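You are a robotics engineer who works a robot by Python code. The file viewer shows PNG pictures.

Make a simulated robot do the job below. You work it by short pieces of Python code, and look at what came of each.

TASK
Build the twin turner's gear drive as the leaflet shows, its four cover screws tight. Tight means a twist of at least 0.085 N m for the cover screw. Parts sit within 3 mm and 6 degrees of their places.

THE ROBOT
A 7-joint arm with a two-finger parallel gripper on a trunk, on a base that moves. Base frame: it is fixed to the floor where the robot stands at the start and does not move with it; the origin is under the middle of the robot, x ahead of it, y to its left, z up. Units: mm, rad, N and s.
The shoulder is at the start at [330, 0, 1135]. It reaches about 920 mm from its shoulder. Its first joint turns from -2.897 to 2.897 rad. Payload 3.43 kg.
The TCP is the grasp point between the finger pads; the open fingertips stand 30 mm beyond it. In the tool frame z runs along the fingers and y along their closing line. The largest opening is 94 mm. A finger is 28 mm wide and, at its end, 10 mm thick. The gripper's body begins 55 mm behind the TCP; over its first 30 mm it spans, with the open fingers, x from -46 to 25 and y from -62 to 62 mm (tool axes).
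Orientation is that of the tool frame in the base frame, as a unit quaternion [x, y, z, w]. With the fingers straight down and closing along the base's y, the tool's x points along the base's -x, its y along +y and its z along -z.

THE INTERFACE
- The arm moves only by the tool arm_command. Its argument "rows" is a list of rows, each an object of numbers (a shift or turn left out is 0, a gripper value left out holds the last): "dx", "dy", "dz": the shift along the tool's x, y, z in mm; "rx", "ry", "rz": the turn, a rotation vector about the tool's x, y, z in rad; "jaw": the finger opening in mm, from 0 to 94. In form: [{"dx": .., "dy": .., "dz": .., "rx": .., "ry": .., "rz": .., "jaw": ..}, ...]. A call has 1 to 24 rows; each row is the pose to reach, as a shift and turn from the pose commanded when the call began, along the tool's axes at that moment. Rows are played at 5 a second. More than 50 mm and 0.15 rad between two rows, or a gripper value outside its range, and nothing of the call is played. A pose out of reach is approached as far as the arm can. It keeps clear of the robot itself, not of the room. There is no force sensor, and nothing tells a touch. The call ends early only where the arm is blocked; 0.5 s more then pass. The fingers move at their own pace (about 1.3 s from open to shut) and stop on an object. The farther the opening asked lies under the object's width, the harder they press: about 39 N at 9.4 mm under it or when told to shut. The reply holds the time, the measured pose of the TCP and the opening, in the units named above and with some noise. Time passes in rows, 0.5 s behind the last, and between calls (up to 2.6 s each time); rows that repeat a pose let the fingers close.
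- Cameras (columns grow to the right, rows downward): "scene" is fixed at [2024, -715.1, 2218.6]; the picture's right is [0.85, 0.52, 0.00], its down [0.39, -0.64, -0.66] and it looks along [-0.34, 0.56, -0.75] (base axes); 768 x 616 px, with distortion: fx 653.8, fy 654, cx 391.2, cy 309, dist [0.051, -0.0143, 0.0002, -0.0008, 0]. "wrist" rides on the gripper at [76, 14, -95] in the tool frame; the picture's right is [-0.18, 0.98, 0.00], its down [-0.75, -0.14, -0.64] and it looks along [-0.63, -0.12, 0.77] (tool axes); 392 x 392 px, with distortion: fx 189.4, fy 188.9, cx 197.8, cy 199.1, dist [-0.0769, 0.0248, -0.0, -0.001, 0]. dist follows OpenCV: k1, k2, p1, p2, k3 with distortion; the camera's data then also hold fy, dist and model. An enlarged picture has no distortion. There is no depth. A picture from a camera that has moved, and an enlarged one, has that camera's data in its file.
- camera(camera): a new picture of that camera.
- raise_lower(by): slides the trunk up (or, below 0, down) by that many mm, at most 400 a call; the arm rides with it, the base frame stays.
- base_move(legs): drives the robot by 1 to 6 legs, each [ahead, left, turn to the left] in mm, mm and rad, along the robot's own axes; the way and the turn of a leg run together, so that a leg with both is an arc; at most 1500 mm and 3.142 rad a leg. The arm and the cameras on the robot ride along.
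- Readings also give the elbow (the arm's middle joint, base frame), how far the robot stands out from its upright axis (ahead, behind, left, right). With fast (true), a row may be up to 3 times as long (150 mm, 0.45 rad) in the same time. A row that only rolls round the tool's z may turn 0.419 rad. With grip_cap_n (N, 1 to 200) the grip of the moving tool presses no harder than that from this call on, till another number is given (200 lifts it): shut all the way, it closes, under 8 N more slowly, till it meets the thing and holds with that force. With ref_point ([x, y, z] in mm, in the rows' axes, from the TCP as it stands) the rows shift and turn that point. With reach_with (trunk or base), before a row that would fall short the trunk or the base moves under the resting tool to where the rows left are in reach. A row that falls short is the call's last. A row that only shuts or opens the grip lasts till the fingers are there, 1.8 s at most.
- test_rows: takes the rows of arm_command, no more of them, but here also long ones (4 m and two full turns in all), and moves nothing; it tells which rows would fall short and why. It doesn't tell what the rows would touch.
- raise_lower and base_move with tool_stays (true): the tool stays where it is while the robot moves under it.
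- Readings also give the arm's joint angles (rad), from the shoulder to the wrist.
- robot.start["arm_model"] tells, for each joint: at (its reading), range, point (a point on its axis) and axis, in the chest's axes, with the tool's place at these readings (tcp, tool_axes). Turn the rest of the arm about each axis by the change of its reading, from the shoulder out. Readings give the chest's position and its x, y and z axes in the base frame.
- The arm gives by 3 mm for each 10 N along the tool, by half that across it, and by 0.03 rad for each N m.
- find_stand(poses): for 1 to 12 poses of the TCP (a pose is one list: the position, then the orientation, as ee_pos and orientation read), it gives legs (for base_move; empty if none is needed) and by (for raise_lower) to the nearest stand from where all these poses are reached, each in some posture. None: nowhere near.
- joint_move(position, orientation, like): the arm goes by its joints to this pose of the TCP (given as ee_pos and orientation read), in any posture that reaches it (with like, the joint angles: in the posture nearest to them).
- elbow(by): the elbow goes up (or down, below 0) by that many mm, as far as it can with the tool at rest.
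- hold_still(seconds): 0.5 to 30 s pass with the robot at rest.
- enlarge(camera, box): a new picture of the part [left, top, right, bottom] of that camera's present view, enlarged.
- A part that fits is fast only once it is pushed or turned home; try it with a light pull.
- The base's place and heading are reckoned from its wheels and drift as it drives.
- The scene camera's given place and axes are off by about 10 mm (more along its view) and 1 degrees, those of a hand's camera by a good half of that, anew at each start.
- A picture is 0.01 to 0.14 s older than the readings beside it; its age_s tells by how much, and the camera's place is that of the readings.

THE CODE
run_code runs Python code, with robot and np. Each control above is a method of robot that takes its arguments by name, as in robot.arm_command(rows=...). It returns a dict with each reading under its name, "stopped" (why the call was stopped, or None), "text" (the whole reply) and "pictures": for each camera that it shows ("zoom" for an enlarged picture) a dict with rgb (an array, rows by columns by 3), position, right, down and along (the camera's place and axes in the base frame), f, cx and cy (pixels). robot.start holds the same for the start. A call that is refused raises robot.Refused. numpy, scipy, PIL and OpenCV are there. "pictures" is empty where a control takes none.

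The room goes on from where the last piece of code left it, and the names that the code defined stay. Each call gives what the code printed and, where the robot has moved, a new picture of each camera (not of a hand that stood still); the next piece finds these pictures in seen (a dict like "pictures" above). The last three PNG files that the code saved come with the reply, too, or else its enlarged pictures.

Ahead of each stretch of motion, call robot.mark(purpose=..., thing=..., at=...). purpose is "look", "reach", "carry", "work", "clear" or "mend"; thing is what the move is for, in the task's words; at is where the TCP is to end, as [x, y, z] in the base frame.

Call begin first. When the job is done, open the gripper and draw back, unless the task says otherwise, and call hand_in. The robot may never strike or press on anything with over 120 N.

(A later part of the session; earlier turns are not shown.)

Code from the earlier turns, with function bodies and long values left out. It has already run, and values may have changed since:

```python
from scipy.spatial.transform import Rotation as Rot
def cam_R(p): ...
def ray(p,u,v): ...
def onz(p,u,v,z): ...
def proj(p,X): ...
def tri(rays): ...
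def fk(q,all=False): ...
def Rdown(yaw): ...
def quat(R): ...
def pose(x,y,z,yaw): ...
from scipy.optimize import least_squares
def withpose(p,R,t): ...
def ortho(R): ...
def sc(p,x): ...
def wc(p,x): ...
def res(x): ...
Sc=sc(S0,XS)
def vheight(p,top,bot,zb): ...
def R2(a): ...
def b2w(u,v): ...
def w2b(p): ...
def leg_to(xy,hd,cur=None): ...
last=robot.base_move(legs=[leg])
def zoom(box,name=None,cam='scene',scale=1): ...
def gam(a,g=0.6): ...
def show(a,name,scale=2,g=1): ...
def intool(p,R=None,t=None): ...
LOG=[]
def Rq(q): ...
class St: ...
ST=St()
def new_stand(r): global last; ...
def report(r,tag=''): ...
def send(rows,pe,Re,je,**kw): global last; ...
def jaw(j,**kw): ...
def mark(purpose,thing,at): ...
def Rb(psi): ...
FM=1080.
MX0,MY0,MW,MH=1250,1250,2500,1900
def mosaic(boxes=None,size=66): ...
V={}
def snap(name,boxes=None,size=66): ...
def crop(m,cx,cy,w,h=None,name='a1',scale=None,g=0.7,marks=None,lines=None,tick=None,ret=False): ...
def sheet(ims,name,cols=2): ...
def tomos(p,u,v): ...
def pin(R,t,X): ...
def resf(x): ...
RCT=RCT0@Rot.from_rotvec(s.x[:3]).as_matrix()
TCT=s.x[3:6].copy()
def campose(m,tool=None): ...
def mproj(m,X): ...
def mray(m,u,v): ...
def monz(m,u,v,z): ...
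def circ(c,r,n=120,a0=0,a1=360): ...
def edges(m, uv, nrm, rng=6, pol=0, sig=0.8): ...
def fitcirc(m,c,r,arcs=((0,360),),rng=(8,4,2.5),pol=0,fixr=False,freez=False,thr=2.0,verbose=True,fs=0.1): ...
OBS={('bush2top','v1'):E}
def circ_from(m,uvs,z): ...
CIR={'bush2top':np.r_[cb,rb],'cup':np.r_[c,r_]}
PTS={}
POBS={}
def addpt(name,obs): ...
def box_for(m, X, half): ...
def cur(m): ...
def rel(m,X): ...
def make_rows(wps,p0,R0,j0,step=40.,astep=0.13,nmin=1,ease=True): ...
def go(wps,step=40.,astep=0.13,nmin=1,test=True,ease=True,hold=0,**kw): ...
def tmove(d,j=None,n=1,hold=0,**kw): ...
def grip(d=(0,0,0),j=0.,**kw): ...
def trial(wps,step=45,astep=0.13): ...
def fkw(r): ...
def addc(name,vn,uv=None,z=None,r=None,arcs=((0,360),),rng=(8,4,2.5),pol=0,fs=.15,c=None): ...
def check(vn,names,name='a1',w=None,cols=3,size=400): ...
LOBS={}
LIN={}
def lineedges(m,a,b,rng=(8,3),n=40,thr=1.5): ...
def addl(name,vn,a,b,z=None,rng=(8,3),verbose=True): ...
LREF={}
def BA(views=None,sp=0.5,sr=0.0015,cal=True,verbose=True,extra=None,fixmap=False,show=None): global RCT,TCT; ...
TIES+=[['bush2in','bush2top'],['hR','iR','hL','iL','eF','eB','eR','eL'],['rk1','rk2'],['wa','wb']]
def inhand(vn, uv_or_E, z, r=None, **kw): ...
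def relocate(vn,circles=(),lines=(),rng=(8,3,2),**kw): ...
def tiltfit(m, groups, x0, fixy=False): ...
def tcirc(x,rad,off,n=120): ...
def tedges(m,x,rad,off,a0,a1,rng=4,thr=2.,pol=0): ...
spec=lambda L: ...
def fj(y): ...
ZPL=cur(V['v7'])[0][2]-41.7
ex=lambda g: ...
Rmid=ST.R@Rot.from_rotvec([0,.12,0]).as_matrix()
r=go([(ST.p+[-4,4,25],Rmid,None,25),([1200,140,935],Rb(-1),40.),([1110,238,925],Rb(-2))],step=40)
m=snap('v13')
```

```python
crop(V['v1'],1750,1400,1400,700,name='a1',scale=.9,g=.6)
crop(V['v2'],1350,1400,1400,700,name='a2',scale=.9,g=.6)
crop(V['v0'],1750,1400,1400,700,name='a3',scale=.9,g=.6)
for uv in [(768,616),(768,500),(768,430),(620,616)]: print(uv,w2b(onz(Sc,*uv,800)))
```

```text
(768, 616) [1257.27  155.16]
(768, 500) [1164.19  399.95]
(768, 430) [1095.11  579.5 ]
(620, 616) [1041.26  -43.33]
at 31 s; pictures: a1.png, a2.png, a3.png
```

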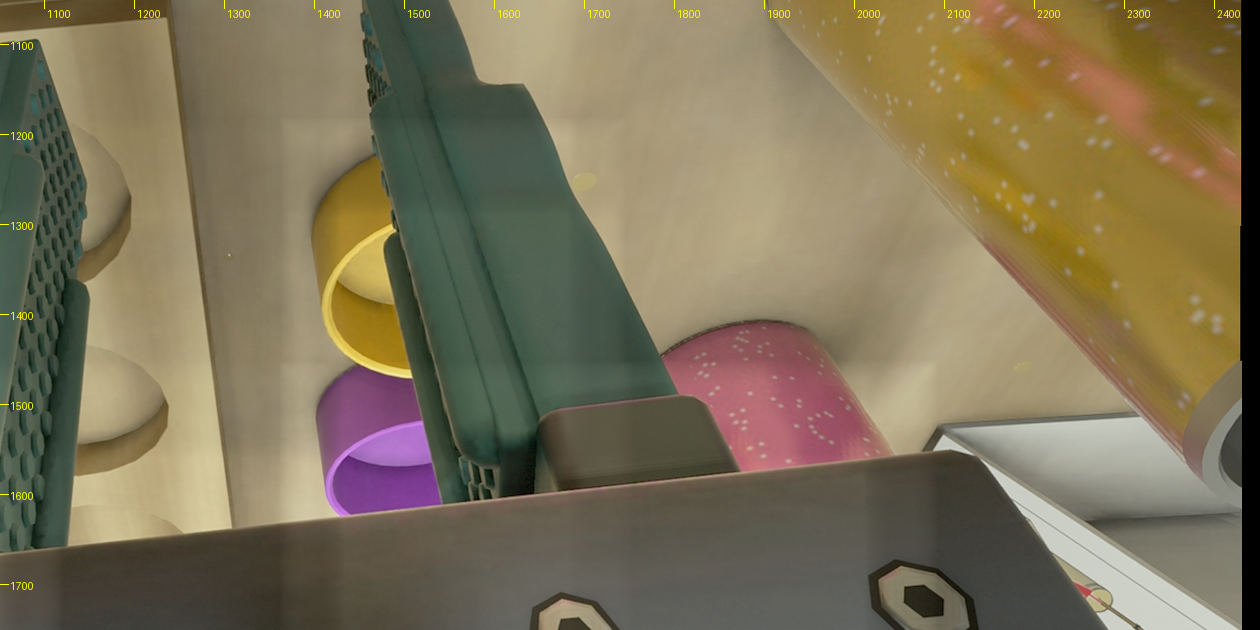

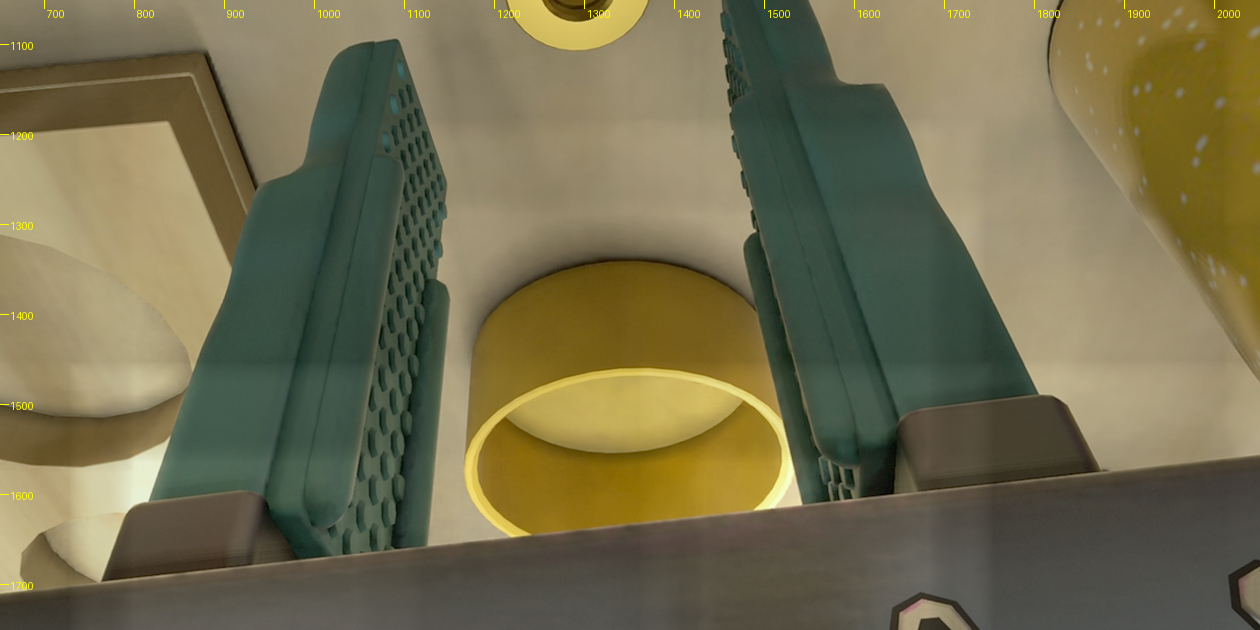

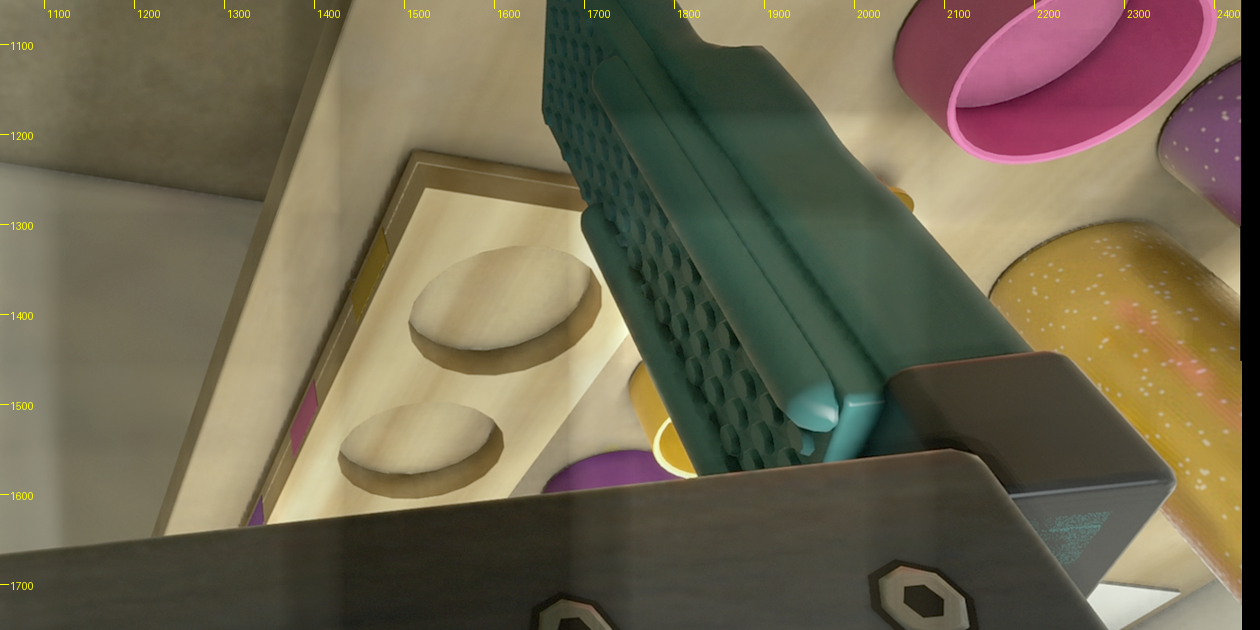

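```python
for uv in [(600,1162),(1337,1270)]: X=monz(V['v0'],*uv,0);print(X,w2b(X))
X=monz(V['v0'],1235,1645,800);print(X,w2b(X))
crop(V['v11'],1330,1500,400,260,name='a2',scale=3,g=.7)
m=V['v13'];ZT=800.5
addc('bush1in','v13',(1277,926),ZT+16,7.0,rng=(5,2.5));addc('hL','v13',(467,1066),ZPL,10.15,rng=(12,4,2));addc('iL','v13',(670,1342),ZPL,6.17,rng=(8,3,2))
addc('iR','v13',(826,1563),ZPL,6.17,arcs=[(100,350)],rng=(6,3,2))
addc('pLB','v13',(402,733),ZPL+32,3.7,rng=(8,4,2));addc('sp1','v13',(1359,1236),ZT+9,10,arcs=[(60,290)],rng=(6,3))
addl('eB','v13',(610,515),(970,1235),rng=(10,3));addl('eL','v13',(80,625),(590,503),ZPL,rng=(10,3));addl('eF','v13',(80,1080),(660,1660),rng=(12,3))
check('v13',['bush1in','hL','iL','iR','pLB','sp1'])
```

```text
[ 2524.53 -1003.3      0.  ] [1531.53 -851.82]
[2675.89  -60.65    0.  ] [1523.57  102.87]
[2265.7  -200.67  800.  ] [1142.47 -103.59]
circle v13 [1108.66  235.34  816.5 ] d=13.72 n 120 / 120 rms 0.016
circle v13 [1062.98  112.98  862.33] d=20.15 n 113 / 113 rms 0.046
circle v13 [1124.26   99.98  862.33] d=12.07 n 120 / 120 rms 0.032
circle v13 [1197.67   84.45  862.33] d=11.98 n 83 / 83 rms 0.030
circle v13 [1023.76  169.39  894.33] d=7.30 n 120 / 120 rms 0.023
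circle v13 [1193.64  223.7   809.5 ] d=21.21 n 46 / 56 rms 0.140
line eB v13 [1014.07  186.92  862.35] [1123.03  170.49  862.35] ang -8.57 6 0.75
line eL v13 [997.68 118.92 862.33] [1011.99  186.48  862.33] ang 78.04 40 0.13
line eF v13 [1040.65   53.5   862.36] [1216.12   16.46  862.36] ang -11.92 40 0.15
at 31 s; pictures: a2.png, a1.png
```

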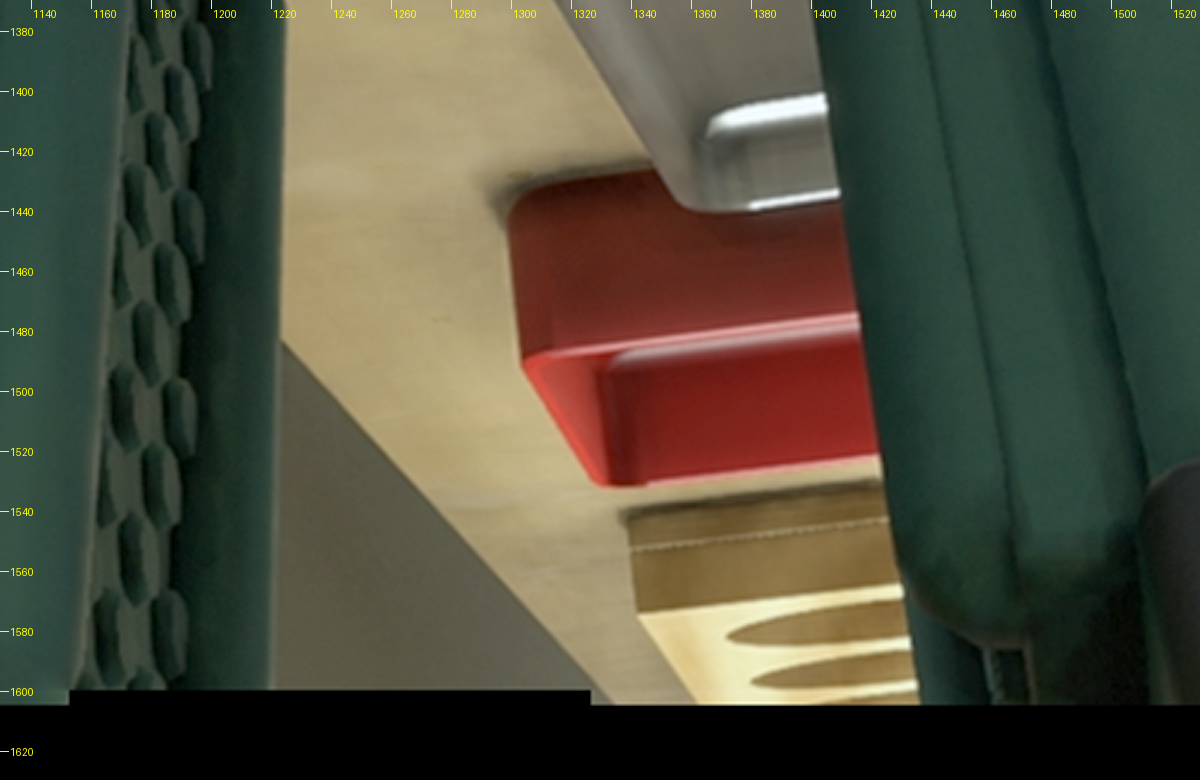

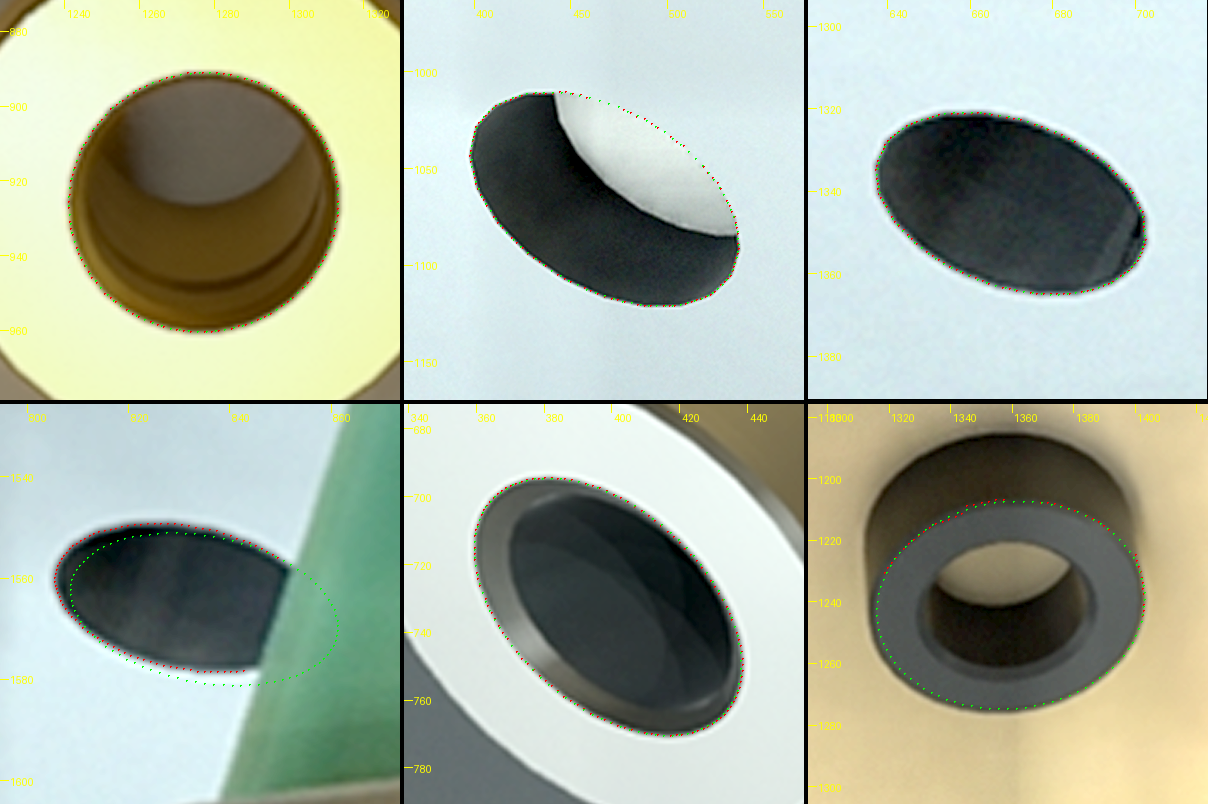

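```python
del OBS[('sp1','v13')]
m=V['v13'];an,o,z=LIN['eB']
def lproj(m,n,a):
    an,o,z=LIN[n];t=np.array([np.cos(an),np.sin(an),0]);return mproj(m,np.r_[LREF[n],z]+o*np.array([-t[1],t[0],0])+a*t)[0]
addl('eB','v13',lproj(m,'eB',-235),lproj(m,'eB',-130),rng=(9,3))
ex=lambda g:[(g('hR')[2]-ZPL)/0.2,(g('bush1in')[2]-g('bush2in')[2])/.3,(g('pLB')[2]-894.3)/2]
BA(extra=ex,show=['v13'])
print(np.linalg.norm(CIR['hL'][:2]-CIR['hR'][:2]),np.linalg.norm(CIR['iL'][:2]-CIR['iR'][:2]),np.linalg.norm(CIR['hL'][:2]-CIR['iL'][:2]))
def goto_actual(m,X,R=None,j=None,**kw):
    return go((ST.p+np.array(X)-cur(m)[0],R,j),**kw)
r=goto_actual(m,CIR['bush1in'][:3]+[0,0,23.5],step=25)
m=snap('v14',[(140,130,270,260)]);c,_,E=fitcirc(m,CIR['bush1in'][:3],6.95,fixr=True,rng=(14,6,3));print(rel(m,c))
q=mproj(m,c)[0];crop(m,q[0],q[1],500,lines=[E])
```

```text
line eB v13 [1025.52  185.    862.35] [1128.33  163.25  862.35] ang -11.95 40 0.15
cost 59.4 cam rot [ 0.37 -0.22  0.45] +- [0.07 0.08 0.06] t [ 81.75  10.68 -90.13] +- [1.03 0.22 0.38] pad [1.25 0.18] fing rms 1.1
  v13 [0.34 0.38 0.15] [-0.13 -1.63 -0.31] {'bush1in': 0.1, 'hL': 0.2, 'iL': 0.1, 'iR': 0.3, 'pLB': 0.2, 'eB': 0.2, 'eL': 0.1, 'eF': 0.2} {}
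  bush1in [1109.45  235.61  815.9 ] d=13.77 [1.13 0.5  0.77]
  hL [1063.43  113.42  862.36] d=20.15 [1.08 0.39 0.2 ]
  iL [1124.79  100.26  862.36] d=12.09 [1.04 0.34 0.2 ]
  iR [1198.61   84.54  862.35] d=12.32 [1.01 0.28 0.2 ]
  pLB [1024.12  169.86  894.3 ] d=7.29 [1.13 1.61 1.99]
  eB ang -12.02 [ -3.58 862.37]
  eF ang -12.10 [  4.23 862.37]
  eL ang 78.07 [ -0.38 862.36]
201.1001100320386 75.47696244604298 62.754882641657254
 t=32.9 stopped=None fk=[1110.04  236.47  838.61] ee=[1111.0, 236.5, 839.8] fk-cmd=[-1.6  -1.13 -1.43] rot(mrad,tool)=[ 2.46  2.36 -3.21] grip=40.0 q=[-1.143, 1.312, -1.506, 1.412, -1.834, 1.59, -0.175] trunk=[-335.0, 275.0]
circle v14 [1109.47  235.44  815.9 ] d=13.90 n 114 / 114 rms 0.034
[ 0.3  -1.07 22.71]
at 33 s; pictures: scene, wrist, a1.png
```

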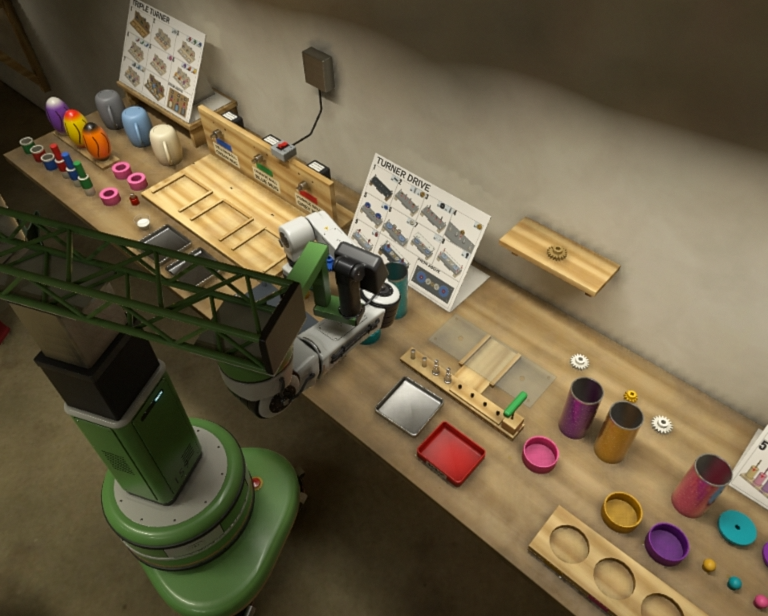

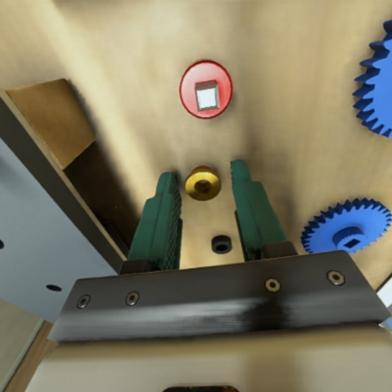

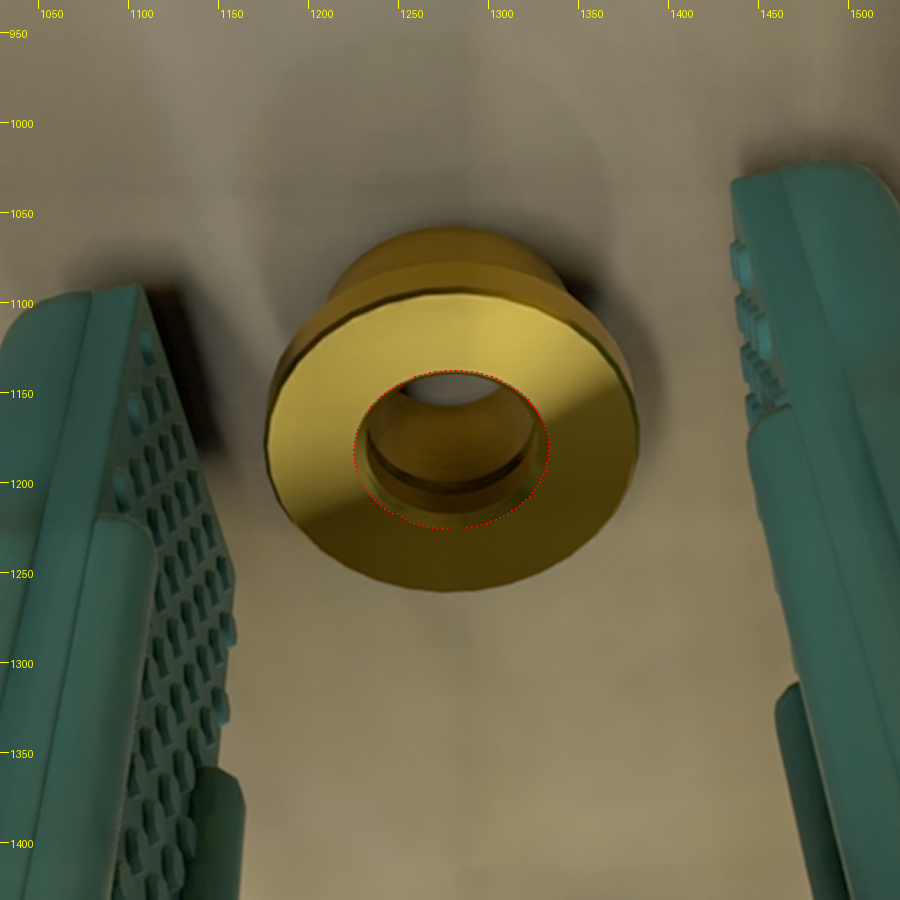

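```python
r=grip((0,-1.0,0))
m=snap('v15',[(140,130,270,260)]);ih,d_,E=inhand('v15',(0.3,0),22.8,6.95,rng=(6,3));print(ih,d_)
def off(): return ST.p-fkw(last)[0]
tg=CIR['hL'][:3]+[0,0,38.7+5]-ST.R@[ih[0],ih[1],0]
mark('carry','bush (brass)',tg-[0,0,12])
o=np.array([0.5,1.2,0.3])
r=go([(ST.p+[0,0,50],None,None,25),([1098,205,922],),(tg+o+[2,6,10],),(tg+o,None,None,12)],step=35)
m=snap('v16');show(m['rgb'],'a1',0.5)
```

```text
t=33.7 stopped=None fk=[1109.19  236.29  838.46] ee=[1110.7, 237.1, 837.7] fk-cmd=[-2.24 -0.33 -1.58] rot(mrad,tool)=[ 0.48  1.96 -5.17] grip=25.1 q=[-1.145, 1.312, -1.506, 1.412, -1.836, 1.59, -0.175] trunk=[-335.0, 275.0]
[-0.02  0.05 22.8 ] 12.685413594098618
 t=35.8 stopped=None fk=[1061.05  112.5   908.86] ee=[1061.9, 112.0, 907.4] fk-cmd=[-2.86 -2.07  2.5 ] rot(mrad,tool)=[ 2.79  2.41 -4.09] grip=25.0 q=[-1.255, 1.37, -1.45, 1.717, -1.752, 1.714, 0.227] trunk=[-335.0, 275.0]
at 36 s; pictures: scene, wrist, a1.png
```

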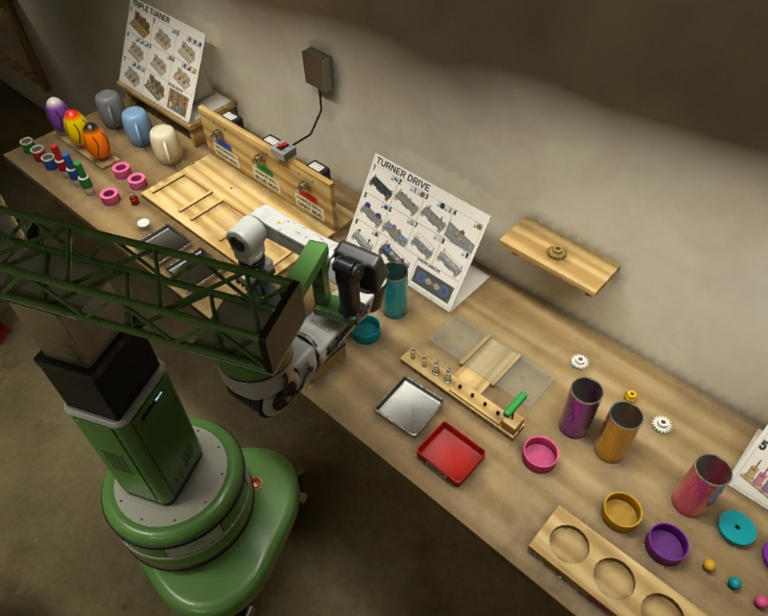

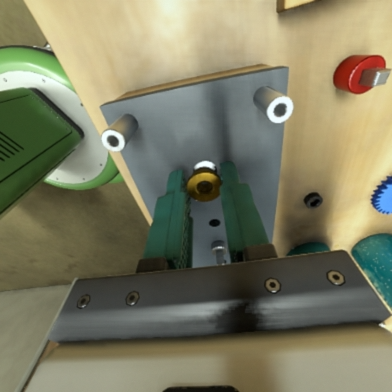

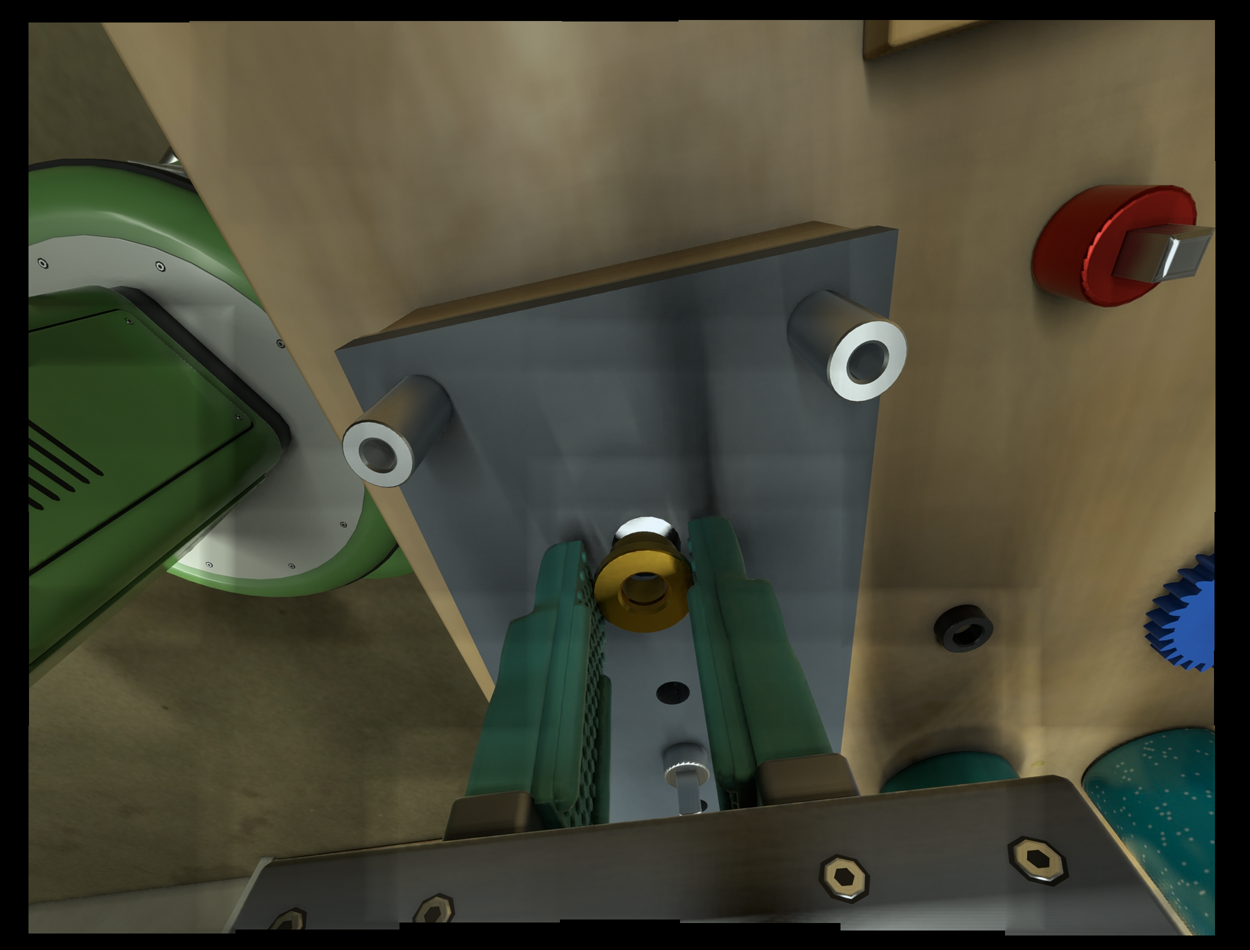

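```python
print(last['chest position'])
addc('pLB','v16',(1735,722),894.3,3.65,rng=(8,4,2));addc('pLF','v16',(756,908),894.3,3.65,rng=(8,4,2));addc('iL','v16',(1346,1385),rng=(6,3,2));addc('hL','v16',arcs=[(115,225)],rng=(9,4,2))
addl('eL','v16',(700,697),(1770,464),rng=(8,3));addl('eB','v16',(1752,830),(1690,1450),rng=(8,3));addl('eF','v16',(800,990),(980,1390),rng=(8,3))
TIES.append(['pLB','pLF','pRB','pRF'])
ex=lambda g:[(g('hR')[2]-ZPL)/0.2,(g('bush1in')[2]-g('bush2in')[2])/.3]
BA(extra=ex,show=['v13','v16']);check('v16',['hL','iL','pLB','pLF'],cols=4)
def modelfit(m,spec,x0,prior,rng=(5,2.5)):
    x=np.array(x0,float)
    for rg in rng:
        Es=[tedges(m,x,r_,o,a0,a1,rg) for r_,o,a0,a1 in spec]
        def f(x):
            n=Rot.from_rotvec([x[3],x[4],0]).as_matrix()[:,2];r=[]
            for (rad,off,_,_),E in zip(spec,Es):
                D=np.c_[(E-[MX0,MY0])/FM,np.ones(len(E))]@RCT.T;c=x[:3]+n*off
                Q=TCT+D*(((c-TCT)@n)/(D@n))[:,None];r+=list((np.linalg.norm(Q-c,axis=1)-rad)/.15)
            return np.r_[r,(x-x0)/prior]
        s=least_squares(f,x,loss='cauchy');x=s.x
    print('model',m['name'],x[:3],np.degrees(x[3:]),'rms %.2f'%(.15*np.sqrt((s.fun**2).mean())))
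    return x,Es
BUSH=[(13.29,0,110,250),(7.08,0,0,360),(13.52,3.93,-60,60),(9.55,15.78,-50,50)]
xb,Es=modelfit(m,BUSH,[0,0,22.8,0,0],[3,1,1,.005,.02])
print(rel(m,CIR['hL'][:3]))
crop(m,1285,1140,260,name='a2',scale=3.4,g=.5,lines=[np.concatenate(Es),np.concatenate([tcirc(xb,a,b) for a,b,_,_ in BUSH]),(mproj(m,circ(CIR['hL'][:3],CIR['hL'][3])),(255,255,255))])
```

```text
[1390.9, -216.6, 1141.9]
circle v16 [1023.26  169.78  894.3 ] d=7.34 n 120 / 120 rms 0.010
circle v16 [1003.76   77.22  894.3 ] d=7.38 n 120 / 120 rms 0.011
circle v16 [1124.07  100.03  862.36] d=12.17 n 120 / 120 rms 0.029
circle v16 [1062.61  113.13  862.36] d=20.33 n 36 / 36 rms 0.052
line eL v16 [986.59  69.08 862.36] [1011.13  185.29  862.36] ang 78.08 40 0.07
line eB v16 [1048.91  180.04  862.37] [1166.04  155.35  862.37] ang -11.90 40 0.07
line eF v16 [1021.35   57.83  862.37] [1099.33   38.67  862.37] ang -13.81 8 0.65
cost 77.8 cam rot [ 0.4  -0.2   0.44] +- [0.06 0.07 0.06] t [ 81.88  10.63 -90.38] +- [1.02 0.2  0.35] pad [1.31 0.24] fing rms 1.1
  v13 [0.07 0.59 0.33] [-0.08 -1.12 -0.73] {'bush1in': 0.1, 'hL': 0.2, 'iL': 0.1, 'iR': 0.3, 'pLB': 0.2, 'eB': 0.2, 'eL': 0.1, 'eF': 0.1} {}
  v16 [ 0.6   0.16 -0.17] [ 0.47  0.05 -0.42] {'pLB': 0.1, 'pLF': 0.1, 'iL': 0.1, 'hL': 0.2, 'eL': 0.1, 'eB': 0.2, 'eF': 3.3} {}
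  bush1in [1109.    235.88  816.1 ] d=13.78 [1.08 0.46 0.76]
  hL [1063.01  113.33  862.35] d=20.21 [1.04 0.34 0.2 ]
  iL [1124.49  100.21  862.35] d=12.14 [1.02 0.31 0.2 ]
  iR [1198.41   84.48  862.32] d=12.34 [1.   0.27 0.2 ]
  pLB [1023.65  169.96  894.52] d=7.32 [1.07 0.4  0.23]
  pLF [1004.15   77.55  894.52] d=7.36 [1.08 0.41 0.24]
  eB ang -11.99 [ -3.54 862.33]
  eF ang -12.06 [  4.01 862.34]
  eL ang 78.06 [  0.18 862.34]
model v16 [-1.19 -0.02 23.37] [0.09 0.54] rms 0.06
[-1.32  1.04 46.34]
at 36 s; pictures: a1.png, a2.png
```

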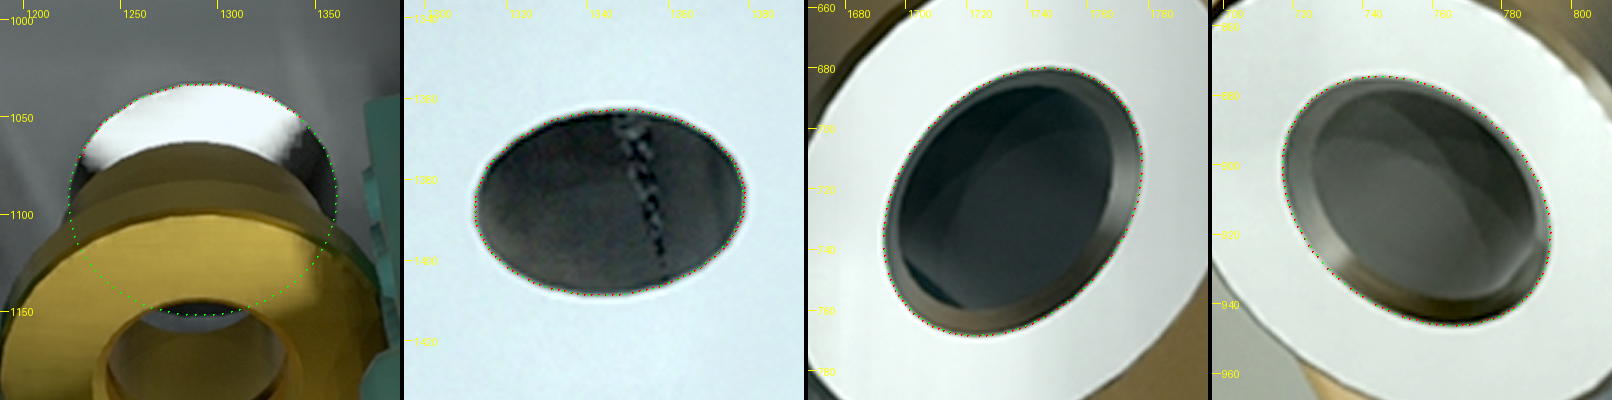

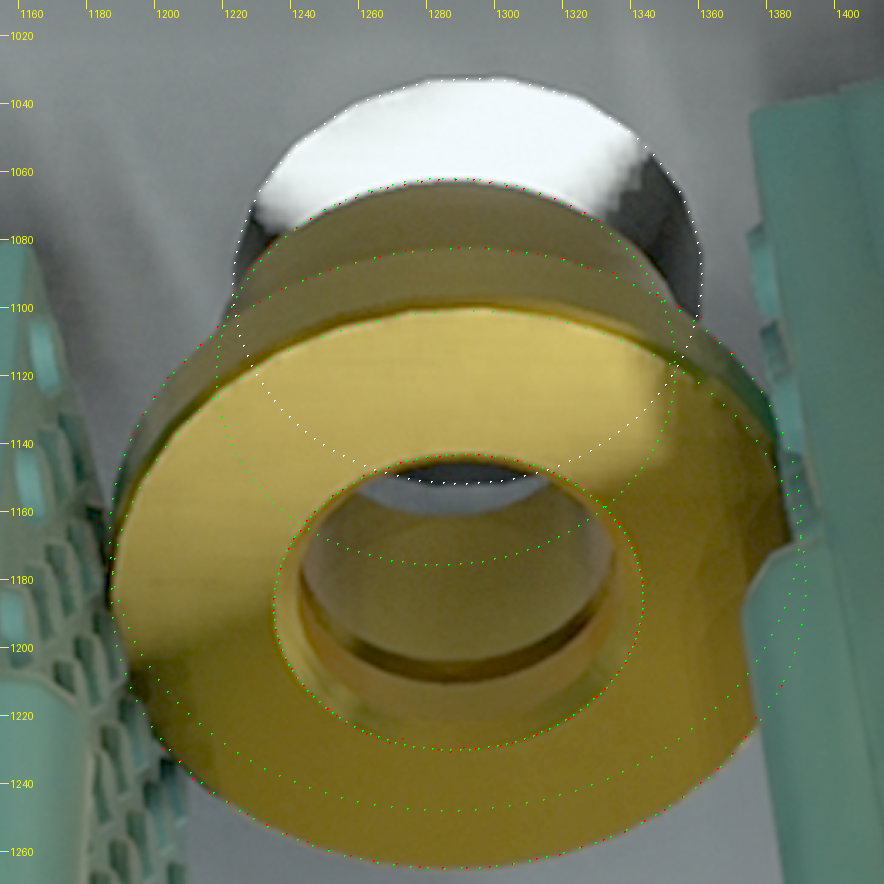

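```python
del LOBS[('eF','v16')]
def locate(vn,circles=(),lines=(),rng=(8,3,2),sp=1.0,sr=0.002,verbose=True,init=None):
    # pose of one view against the fixed map
    m=V[vn];p0,R0=m['fk']
    if init is not None: m['tool']=(p0+V[init]['tool'][0]-V[init]['fk'][0],V[init]['tool'][1]@V[init]['fk'][1].T@R0)
    p0,R0=cur(m)
    relocate(vn,circles,lines,rng)
    ob=[k for k in OBS if k[1]==vn];lo=[k for k in LOBS if k[1]==vn];po=[k for k in POBS if k[1]==vn]
    hom=lambda E:np.c_[(E-[MX0,MY0])/FM,np.ones(len(E))]
    def f(x,parts=False):
        Rt=Rot.from_rotvec(x[3:]).as_matrix()@R0;R=Rt@RCT;t=p0+x[:3]+Rt@TCT;r={'p':np.r_[x[:3]/sp,x[3:]/sr]}
        for k in ob:
            c=CIR[k[0]];D=hom(OBS[k])@R.T;lam=(c[2]-t[2])/D[:,2];Q=t+D*lam[:,None];r[k[0]]=(np.linalg.norm(Q[:,:2]-c[:2],axis=1)-c[3])*FM/lam/2.5
        for k in lo:
            a,o,z=LIN[k[0]];P0=np.r_[LREF[k[0]],z]+o*np.array([-np.sin(a),np.cos(a),0]);N=np.cross(P0-t,[np.cos(a),np.sin(a),0])@R;r[k[0]]=hom(LOBS[k])@N/np.linalg.norm(N[:2])*FM/2.
        for k in po: r[k[0]]=(pin(R,t,PTS[k[0]])[0]-POBS[k])/.8
        return r if parts else np.concatenate(list(r.values()))
    s=least_squares(f,np.zeros(6),x_scale=[1,1,1,.003,.003,.003],loss='soft_l1',f_scale=.5)
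    m['tool']=(p0+s.x[:3],Rot.from_rotvec(s.x[3:]).as_matrix()@R0)
    if verbose: print('locate',vn,m['tool'][0],'tool-fk',m['tool'][0]-m['fk'][0],'tool-cmd',m['tool'][0]-m['cmd'][0],s.x[3:]*1000,{k:(len(v),round(float(np.sqrt((v**2).mean()))*2.3,1)) for k,v in f(s.x,True).items() if k!='p'})
r=tmove([-.28,1.06,6.2],n=2)
m=snap('v17',[(60,70,330,260)])
locate('v17',['pLB','pLF','iL'],[('eL',-70,25),('eB',-200,-120)],init='v16')
xb,Es=modelfit(m,BUSH,xb,[3,1,1,.005,.02]);print(rel(m,CIR['hL'][:3]))
crop(m,1285,1140,260,name='a2',scale=3.4,g=.5,lines=[np.concatenate(Es),np.concatenate([tcirc(xb,a,b) for a,b,_,_ in BUSH]),(mproj(m,circ(CIR['hL'][:3],CIR['hL'][3])),(255,255,255))])
```

```text
t=36.6 stopped=None fk=[1063.47  113.53  901.05] ee=[1064.6, 113.4, 900.3] fk-cmd=[-0.92 -2.03  0.89] rot(mrad,tool)=[-0.02  3.34 -3.9 ] grip=25.0 q=[-1.246, 1.361, -1.463, 1.721, -1.765, 1.703, 0.223] trunk=[-335.0, 275.0]
locate v17 [1063.78  113.19  901.06] tool-fk [ 0.31 -0.34  0.  ] tool-cmd [-0.62 -2.36  0.9 ] [-9.33  5.61 -3.9 ] {'pLB': (45, 1.4), 'pLF': (120, 0.7), 'iL': (120, 0.3), 'eL': (37, 2.2), 'eB': (40, 1.2)}
model v17 [-0.97  0.02 23.01] [0.13 0.85] rms 0.07
[ 0.51  0.36 38.72]
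at 37 s; pictures: scene, wrist, a2.png
```

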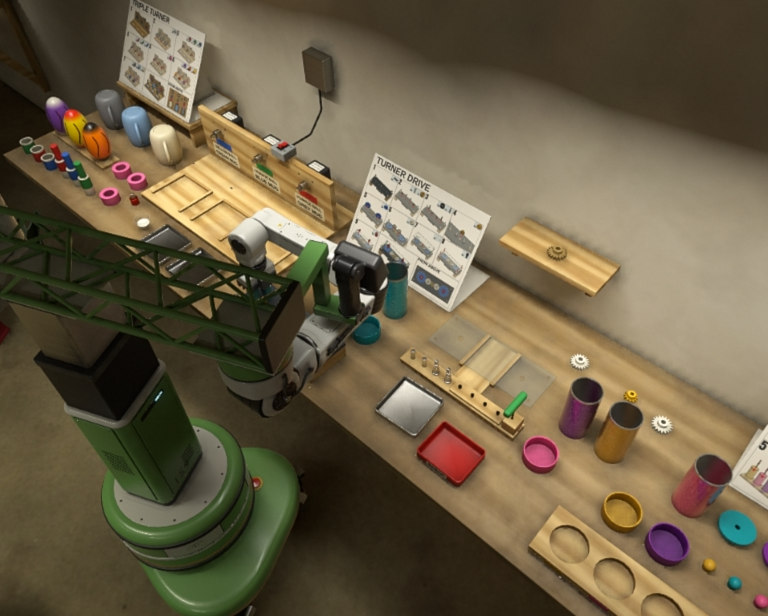

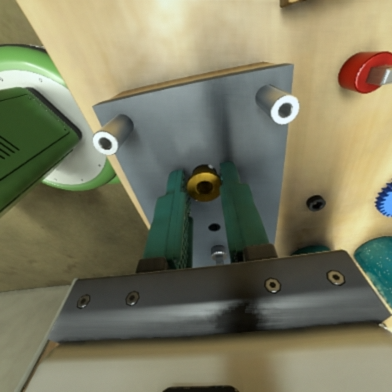

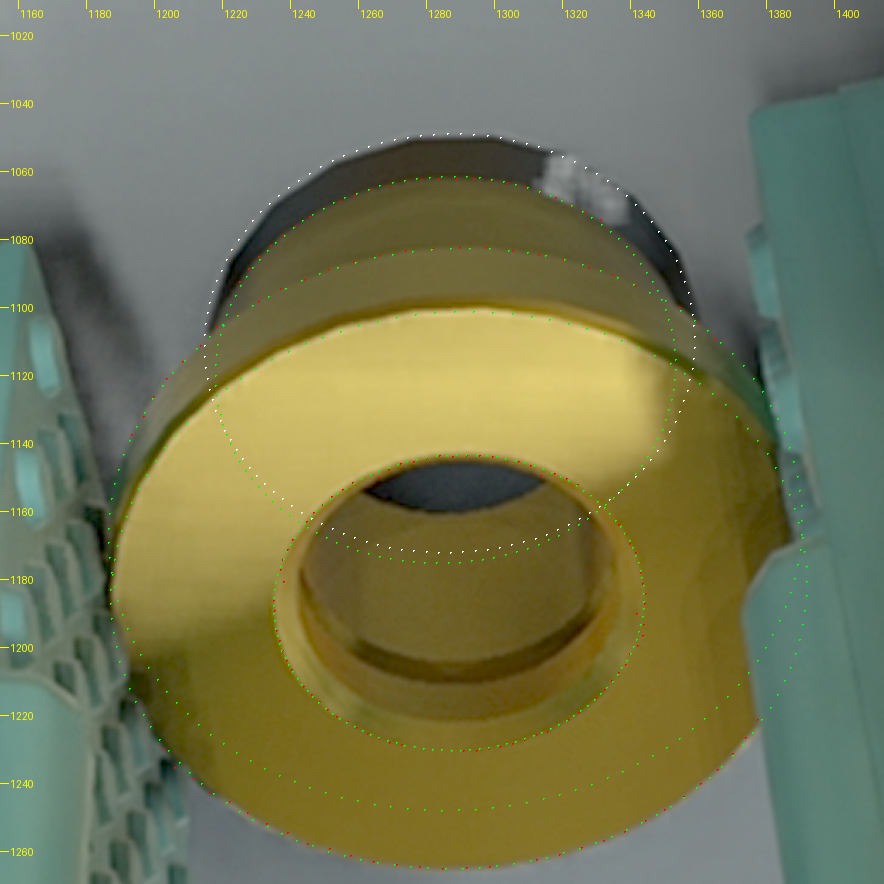

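```python
print(last['chest position'])
for D_ in (OBS,LOBS):
    for k in [k for k in D_ if k[1]=='v17']: del D_[k]
m=snap('v17',[(60,40,340,260)])
locate('v17',['pLB','pLF','iL',('hL',[(125,215)])],[('eL',-70,25),('eB',-190,-120)],init='v16',rng=(10,4,2))
print(rel(m,CIR['hL'][:3]));check('v17',['pLB','pLF','iL','hL'],cols=4)
```

```text
[1390.9, -216.6, 1141.9]
locate v17 [1063.73  112.7   900.59] tool-fk [ 0.26 -0.83 -0.46] tool-cmd [-0.66 -2.85  0.43] [-2.54 -0.14  0.31] {'pLB': (120, 0.2), 'pLF': (120, 0.1), 'iL': (120, 0.2), 'hL': (29, 0.6), 'eL': (40, 0.2), 'eB': (40, 0.2)}
[ 0.73  0.55 38.25]
at 37 s; pictures: a1.png
```

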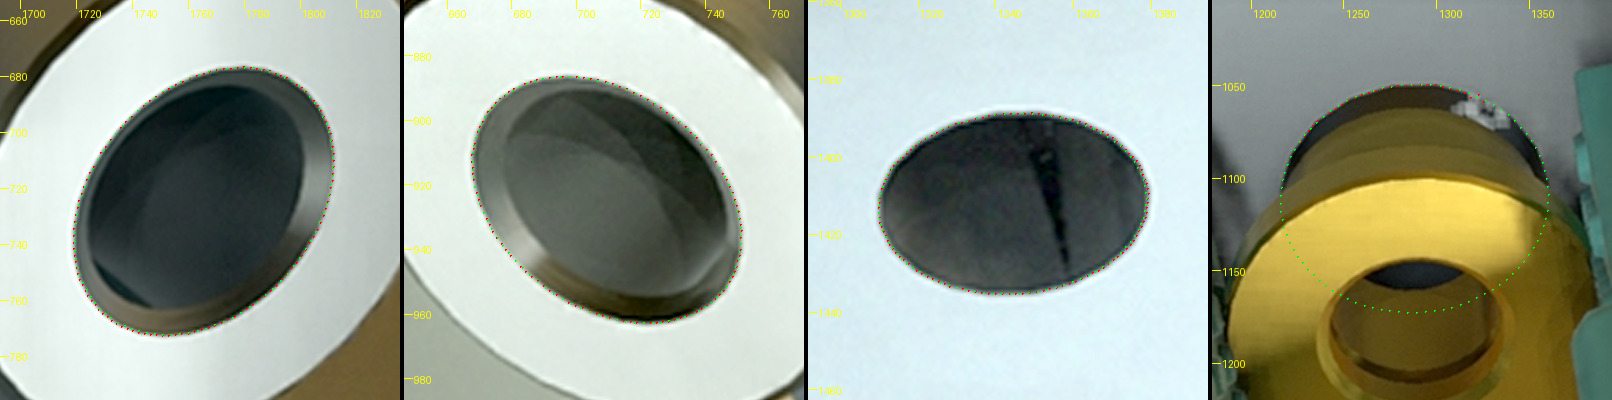

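```python
def HL_feats(): return dict(circles=['pLB','pLF','iL'],lines=[('eL',-70,25),('eB',-190,-120)])
r=tmove([1.2,.55,0],n=1)
m=snap('v18',[(60,40,340,260)]);locate('v18',**HL_feats(),init='v17',rng=(10,4,2))
xb,Es=modelfit(m,BUSH,xb,[3,1,1,.005,.02]);print(rel(m,CIR['hL'][:3]))
crop(m,1285,1140,260,name='a2',scale=3.4,g=.5,lines=[np.concatenate([tcirc(xb,a,b) for a,b,_,_ in BUSH]),(mproj(m,circ(CIR['hL'][:3],CIR['hL'][3])),(255,255,255))])
```

```text
t=37.2 stopped=None fk=[1061.59  115.44  901.81] ee=[1062.4, 114.3, 901.3] fk-cmd=[-1.74 -0.9   1.65] rot(mrad,tool)=[ 1.06  2.63 -0.96] grip=25.0 q=[-1.251, 1.363, -1.461, 1.71, -1.763, 1.703, 0.22] trunk=[-335.0, 275.0]
locate v18 [1061.62  114.07  901.07] tool-fk [ 0.03 -1.37 -0.74] tool-cmd [-1.71 -2.26  0.91] [0.76 0.61 2.72] {'pLB': (120, 0.2), 'pLF': (120, 0.2), 'iL': (120, 0.2), 'eL': (40, 0.2), 'eB': (40, 0.3)}
model v18 [-1.07 -0.04 23.25] [0.01 0.78] rms 0.07
[-1.62 -0.35 38.72]
at 37 s; pictures: scene, wrist, a2.png
```

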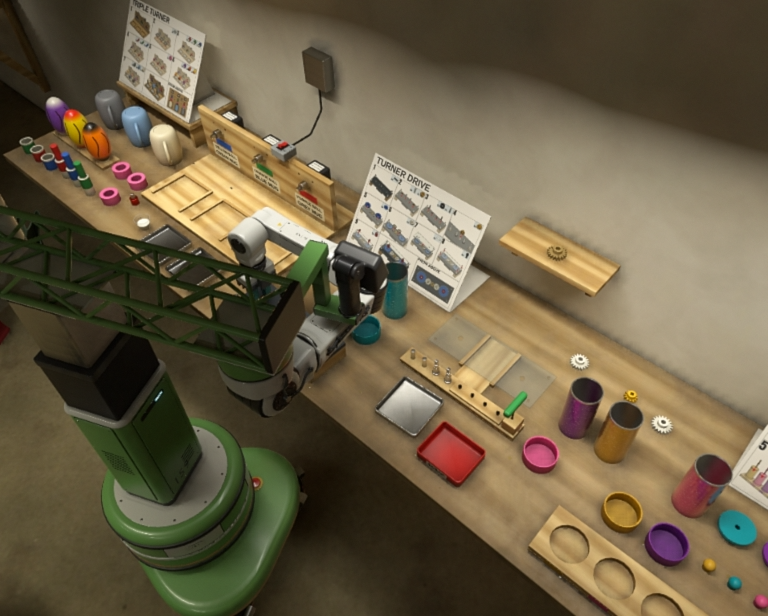

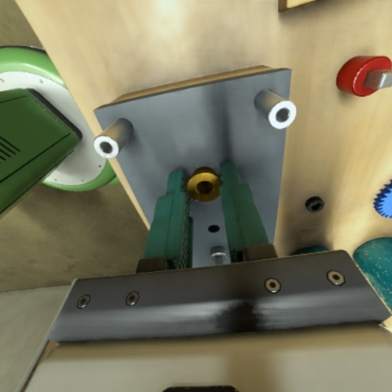

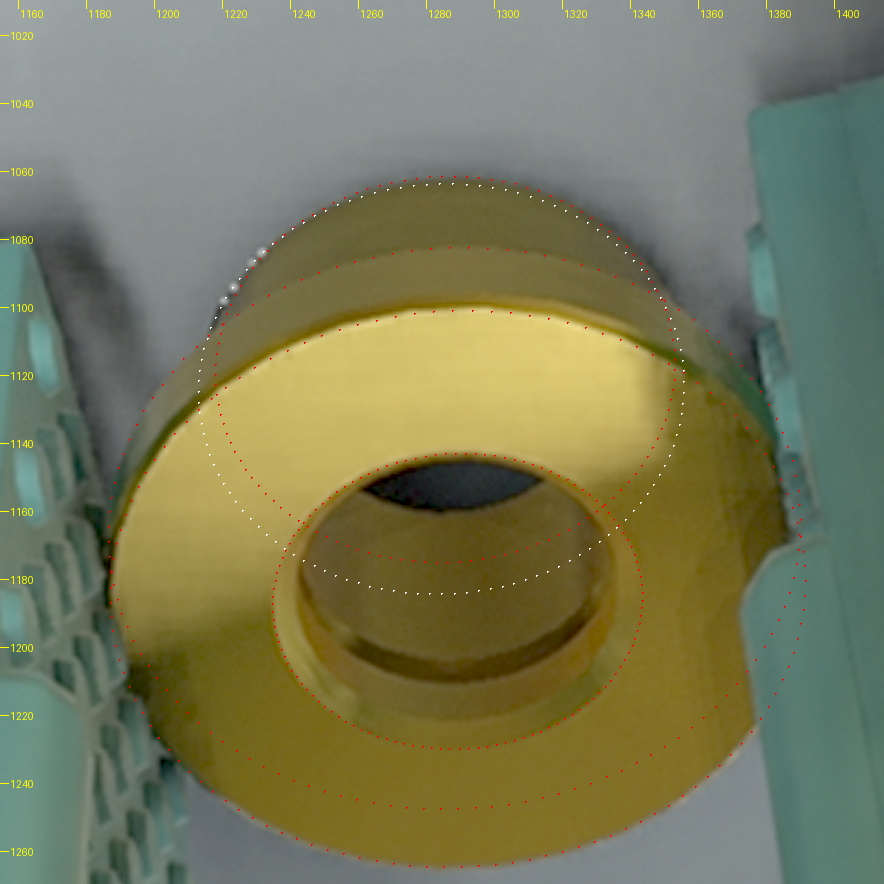

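```python
def hold(s=0.5):
    global last
    last=robot.hold_still(seconds=s);report(last);return last
hold(1.0)
m=snap('v19',[(60,40,340,260)]);locate('v19',**HL_feats(),init='v18',rng=(10,4,2));print(rel(m,CIR['hL'][:3]))
```

```text
t=38.2 stopped=None fk=[1061.64  115.18  900.38] ee=[1062.4, 114.4, 900.9] fk-cmd=[-1.68 -1.16  0.22] rot(mrad,tool)=[ 1.13  1.88 -1.1 ] grip=25.0 q=[-1.251, 1.361, -1.463, 1.71, -1.765, 1.702, 0.22] trunk=[-335.0, 275.0]
locate v19 [1061.66  114.15  900.61] tool-fk [ 0.02 -1.03  0.23] tool-cmd [-1.67 -2.18  0.45] [ 0.31  0.63 -0.08] {'pLB': (120, 0.2), 'pLF': (120, 0.2), 'iL': (120, 0.2), 'eL': (40, 0.2), 'eB': (40, 0.2)}
[-1.59 -0.45 38.26]
at 38 s; pictures: scene, wrist, 712_zoom.png, 713_zoom.png, 714_zoom.png
```

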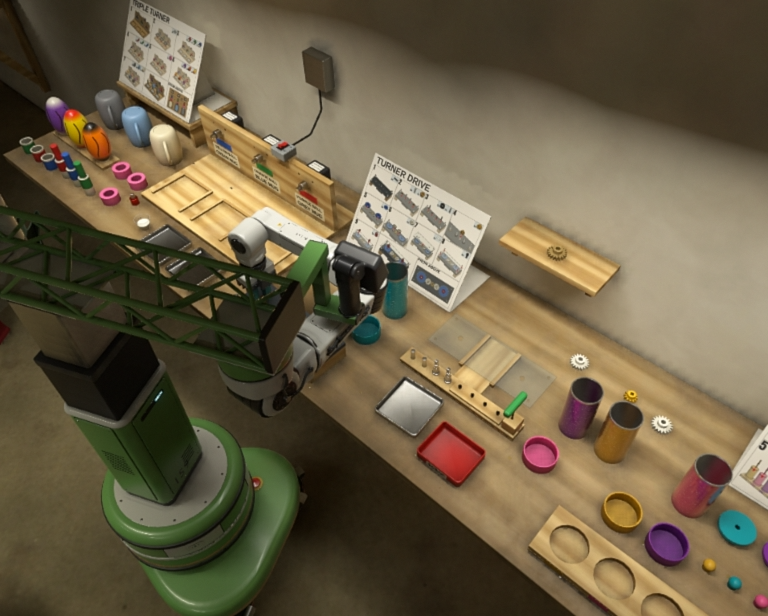

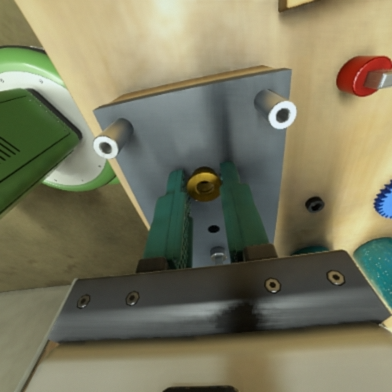

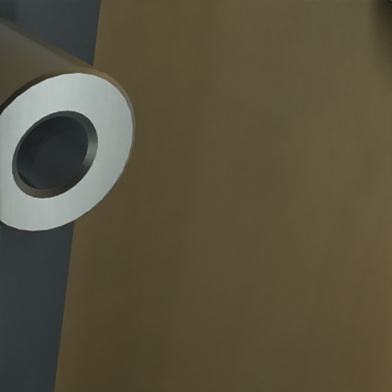

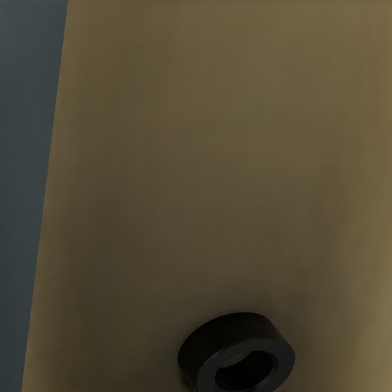

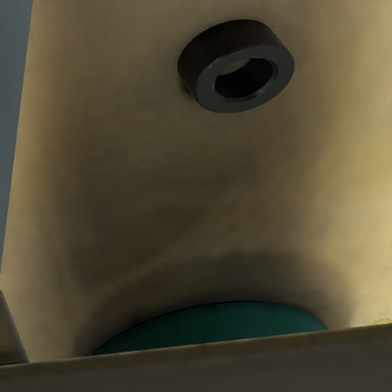

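```python
for vn in ['v4','v6','v7','v8']:
    x,_=modelfit(V[vn],BUSH,[.7,0,26.2,0,0],[3,1,1,.005,.02]);n_=Rot.from_rotvec([x[3],x[4],0]).as_matrix()[:,2];print('   bottom',x[:3]+15.78*n_,'hole',rel(V[vn],CIR['hR'][:3]))
for vn in ['v9','v11']:
    x,_=modelfit(V[vn],BUSH[:3],[-1.4,0,25.2,0,.46],[3,1,1,.02,.03]);Rm=Rot.from_rotvec([x[3],x[4],0]).as_matrix();print('   far flange',x[:3]+Rm@[-13.5,0,3.93],'near bottom',x[:3]+Rm@[9.55,0,15.78],'bottom c',x[:3]+Rm@[0,0,15.78],'hole',rel(V[vn],CIR['hR'][:3]))
xb,Es=modelfit(V['v19'],BUSH,xb,[3,1,1,.005,.02])
sheet([crop(V[vn],1285,1100,200,scale=3,g=.5,ret=True) for vn in ['v18','v19']],'a1')
```

```text
model v4 [ 1.34 -0.01 26.2 ] [-0.29  0.55] rms 0.10
   bottom [ 1.5   0.07 41.98] hole [719.09 -77.75 -18.76]
model v6 [ 1.05 -0.02 26.69] [-0.05  0.58] rms 0.05
   bottom [ 1.21 -0.01 42.47] hole [-2.23  3.72 84.27]
model v7 [ 1.24  0.01 25.97] [0.51 0.32] rms 0.07
   bottom [ 1.33 -0.13 41.75] hole [ 5.44  2.03 41.53]
model v8 [ 1.16 -0.01 26.09] [0.38 0.16] rms 0.05
   bottom [ 1.2  -0.11 41.87] hole [-0.29  0.42 42.14]
model v9 [-0.89 -0.06 25.3 ] [ 0.5  26.09] rms 0.07
   far flange [-11.29  -0.12  34.77] near bottom [14.62 -0.17 35.28] bottom c [ 6.04 -0.19 39.47] hole [ 4.2  -0.09 34.94]
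model v11 [-1.06 -0.08 25.54] [ 0.5  26.49] rms 0.07
   far flange [-11.39  -0.14  35.08] near bottom [14.52 -0.19 35.41] bottom c [ 5.97 -0.21 39.67] hole [ 6.01  0.14 37.1 ]
model v19 [-1.09 -0.04 23.27] [0.02 0.73] rms 0.07
at 38 s; pictures: a1.png
```

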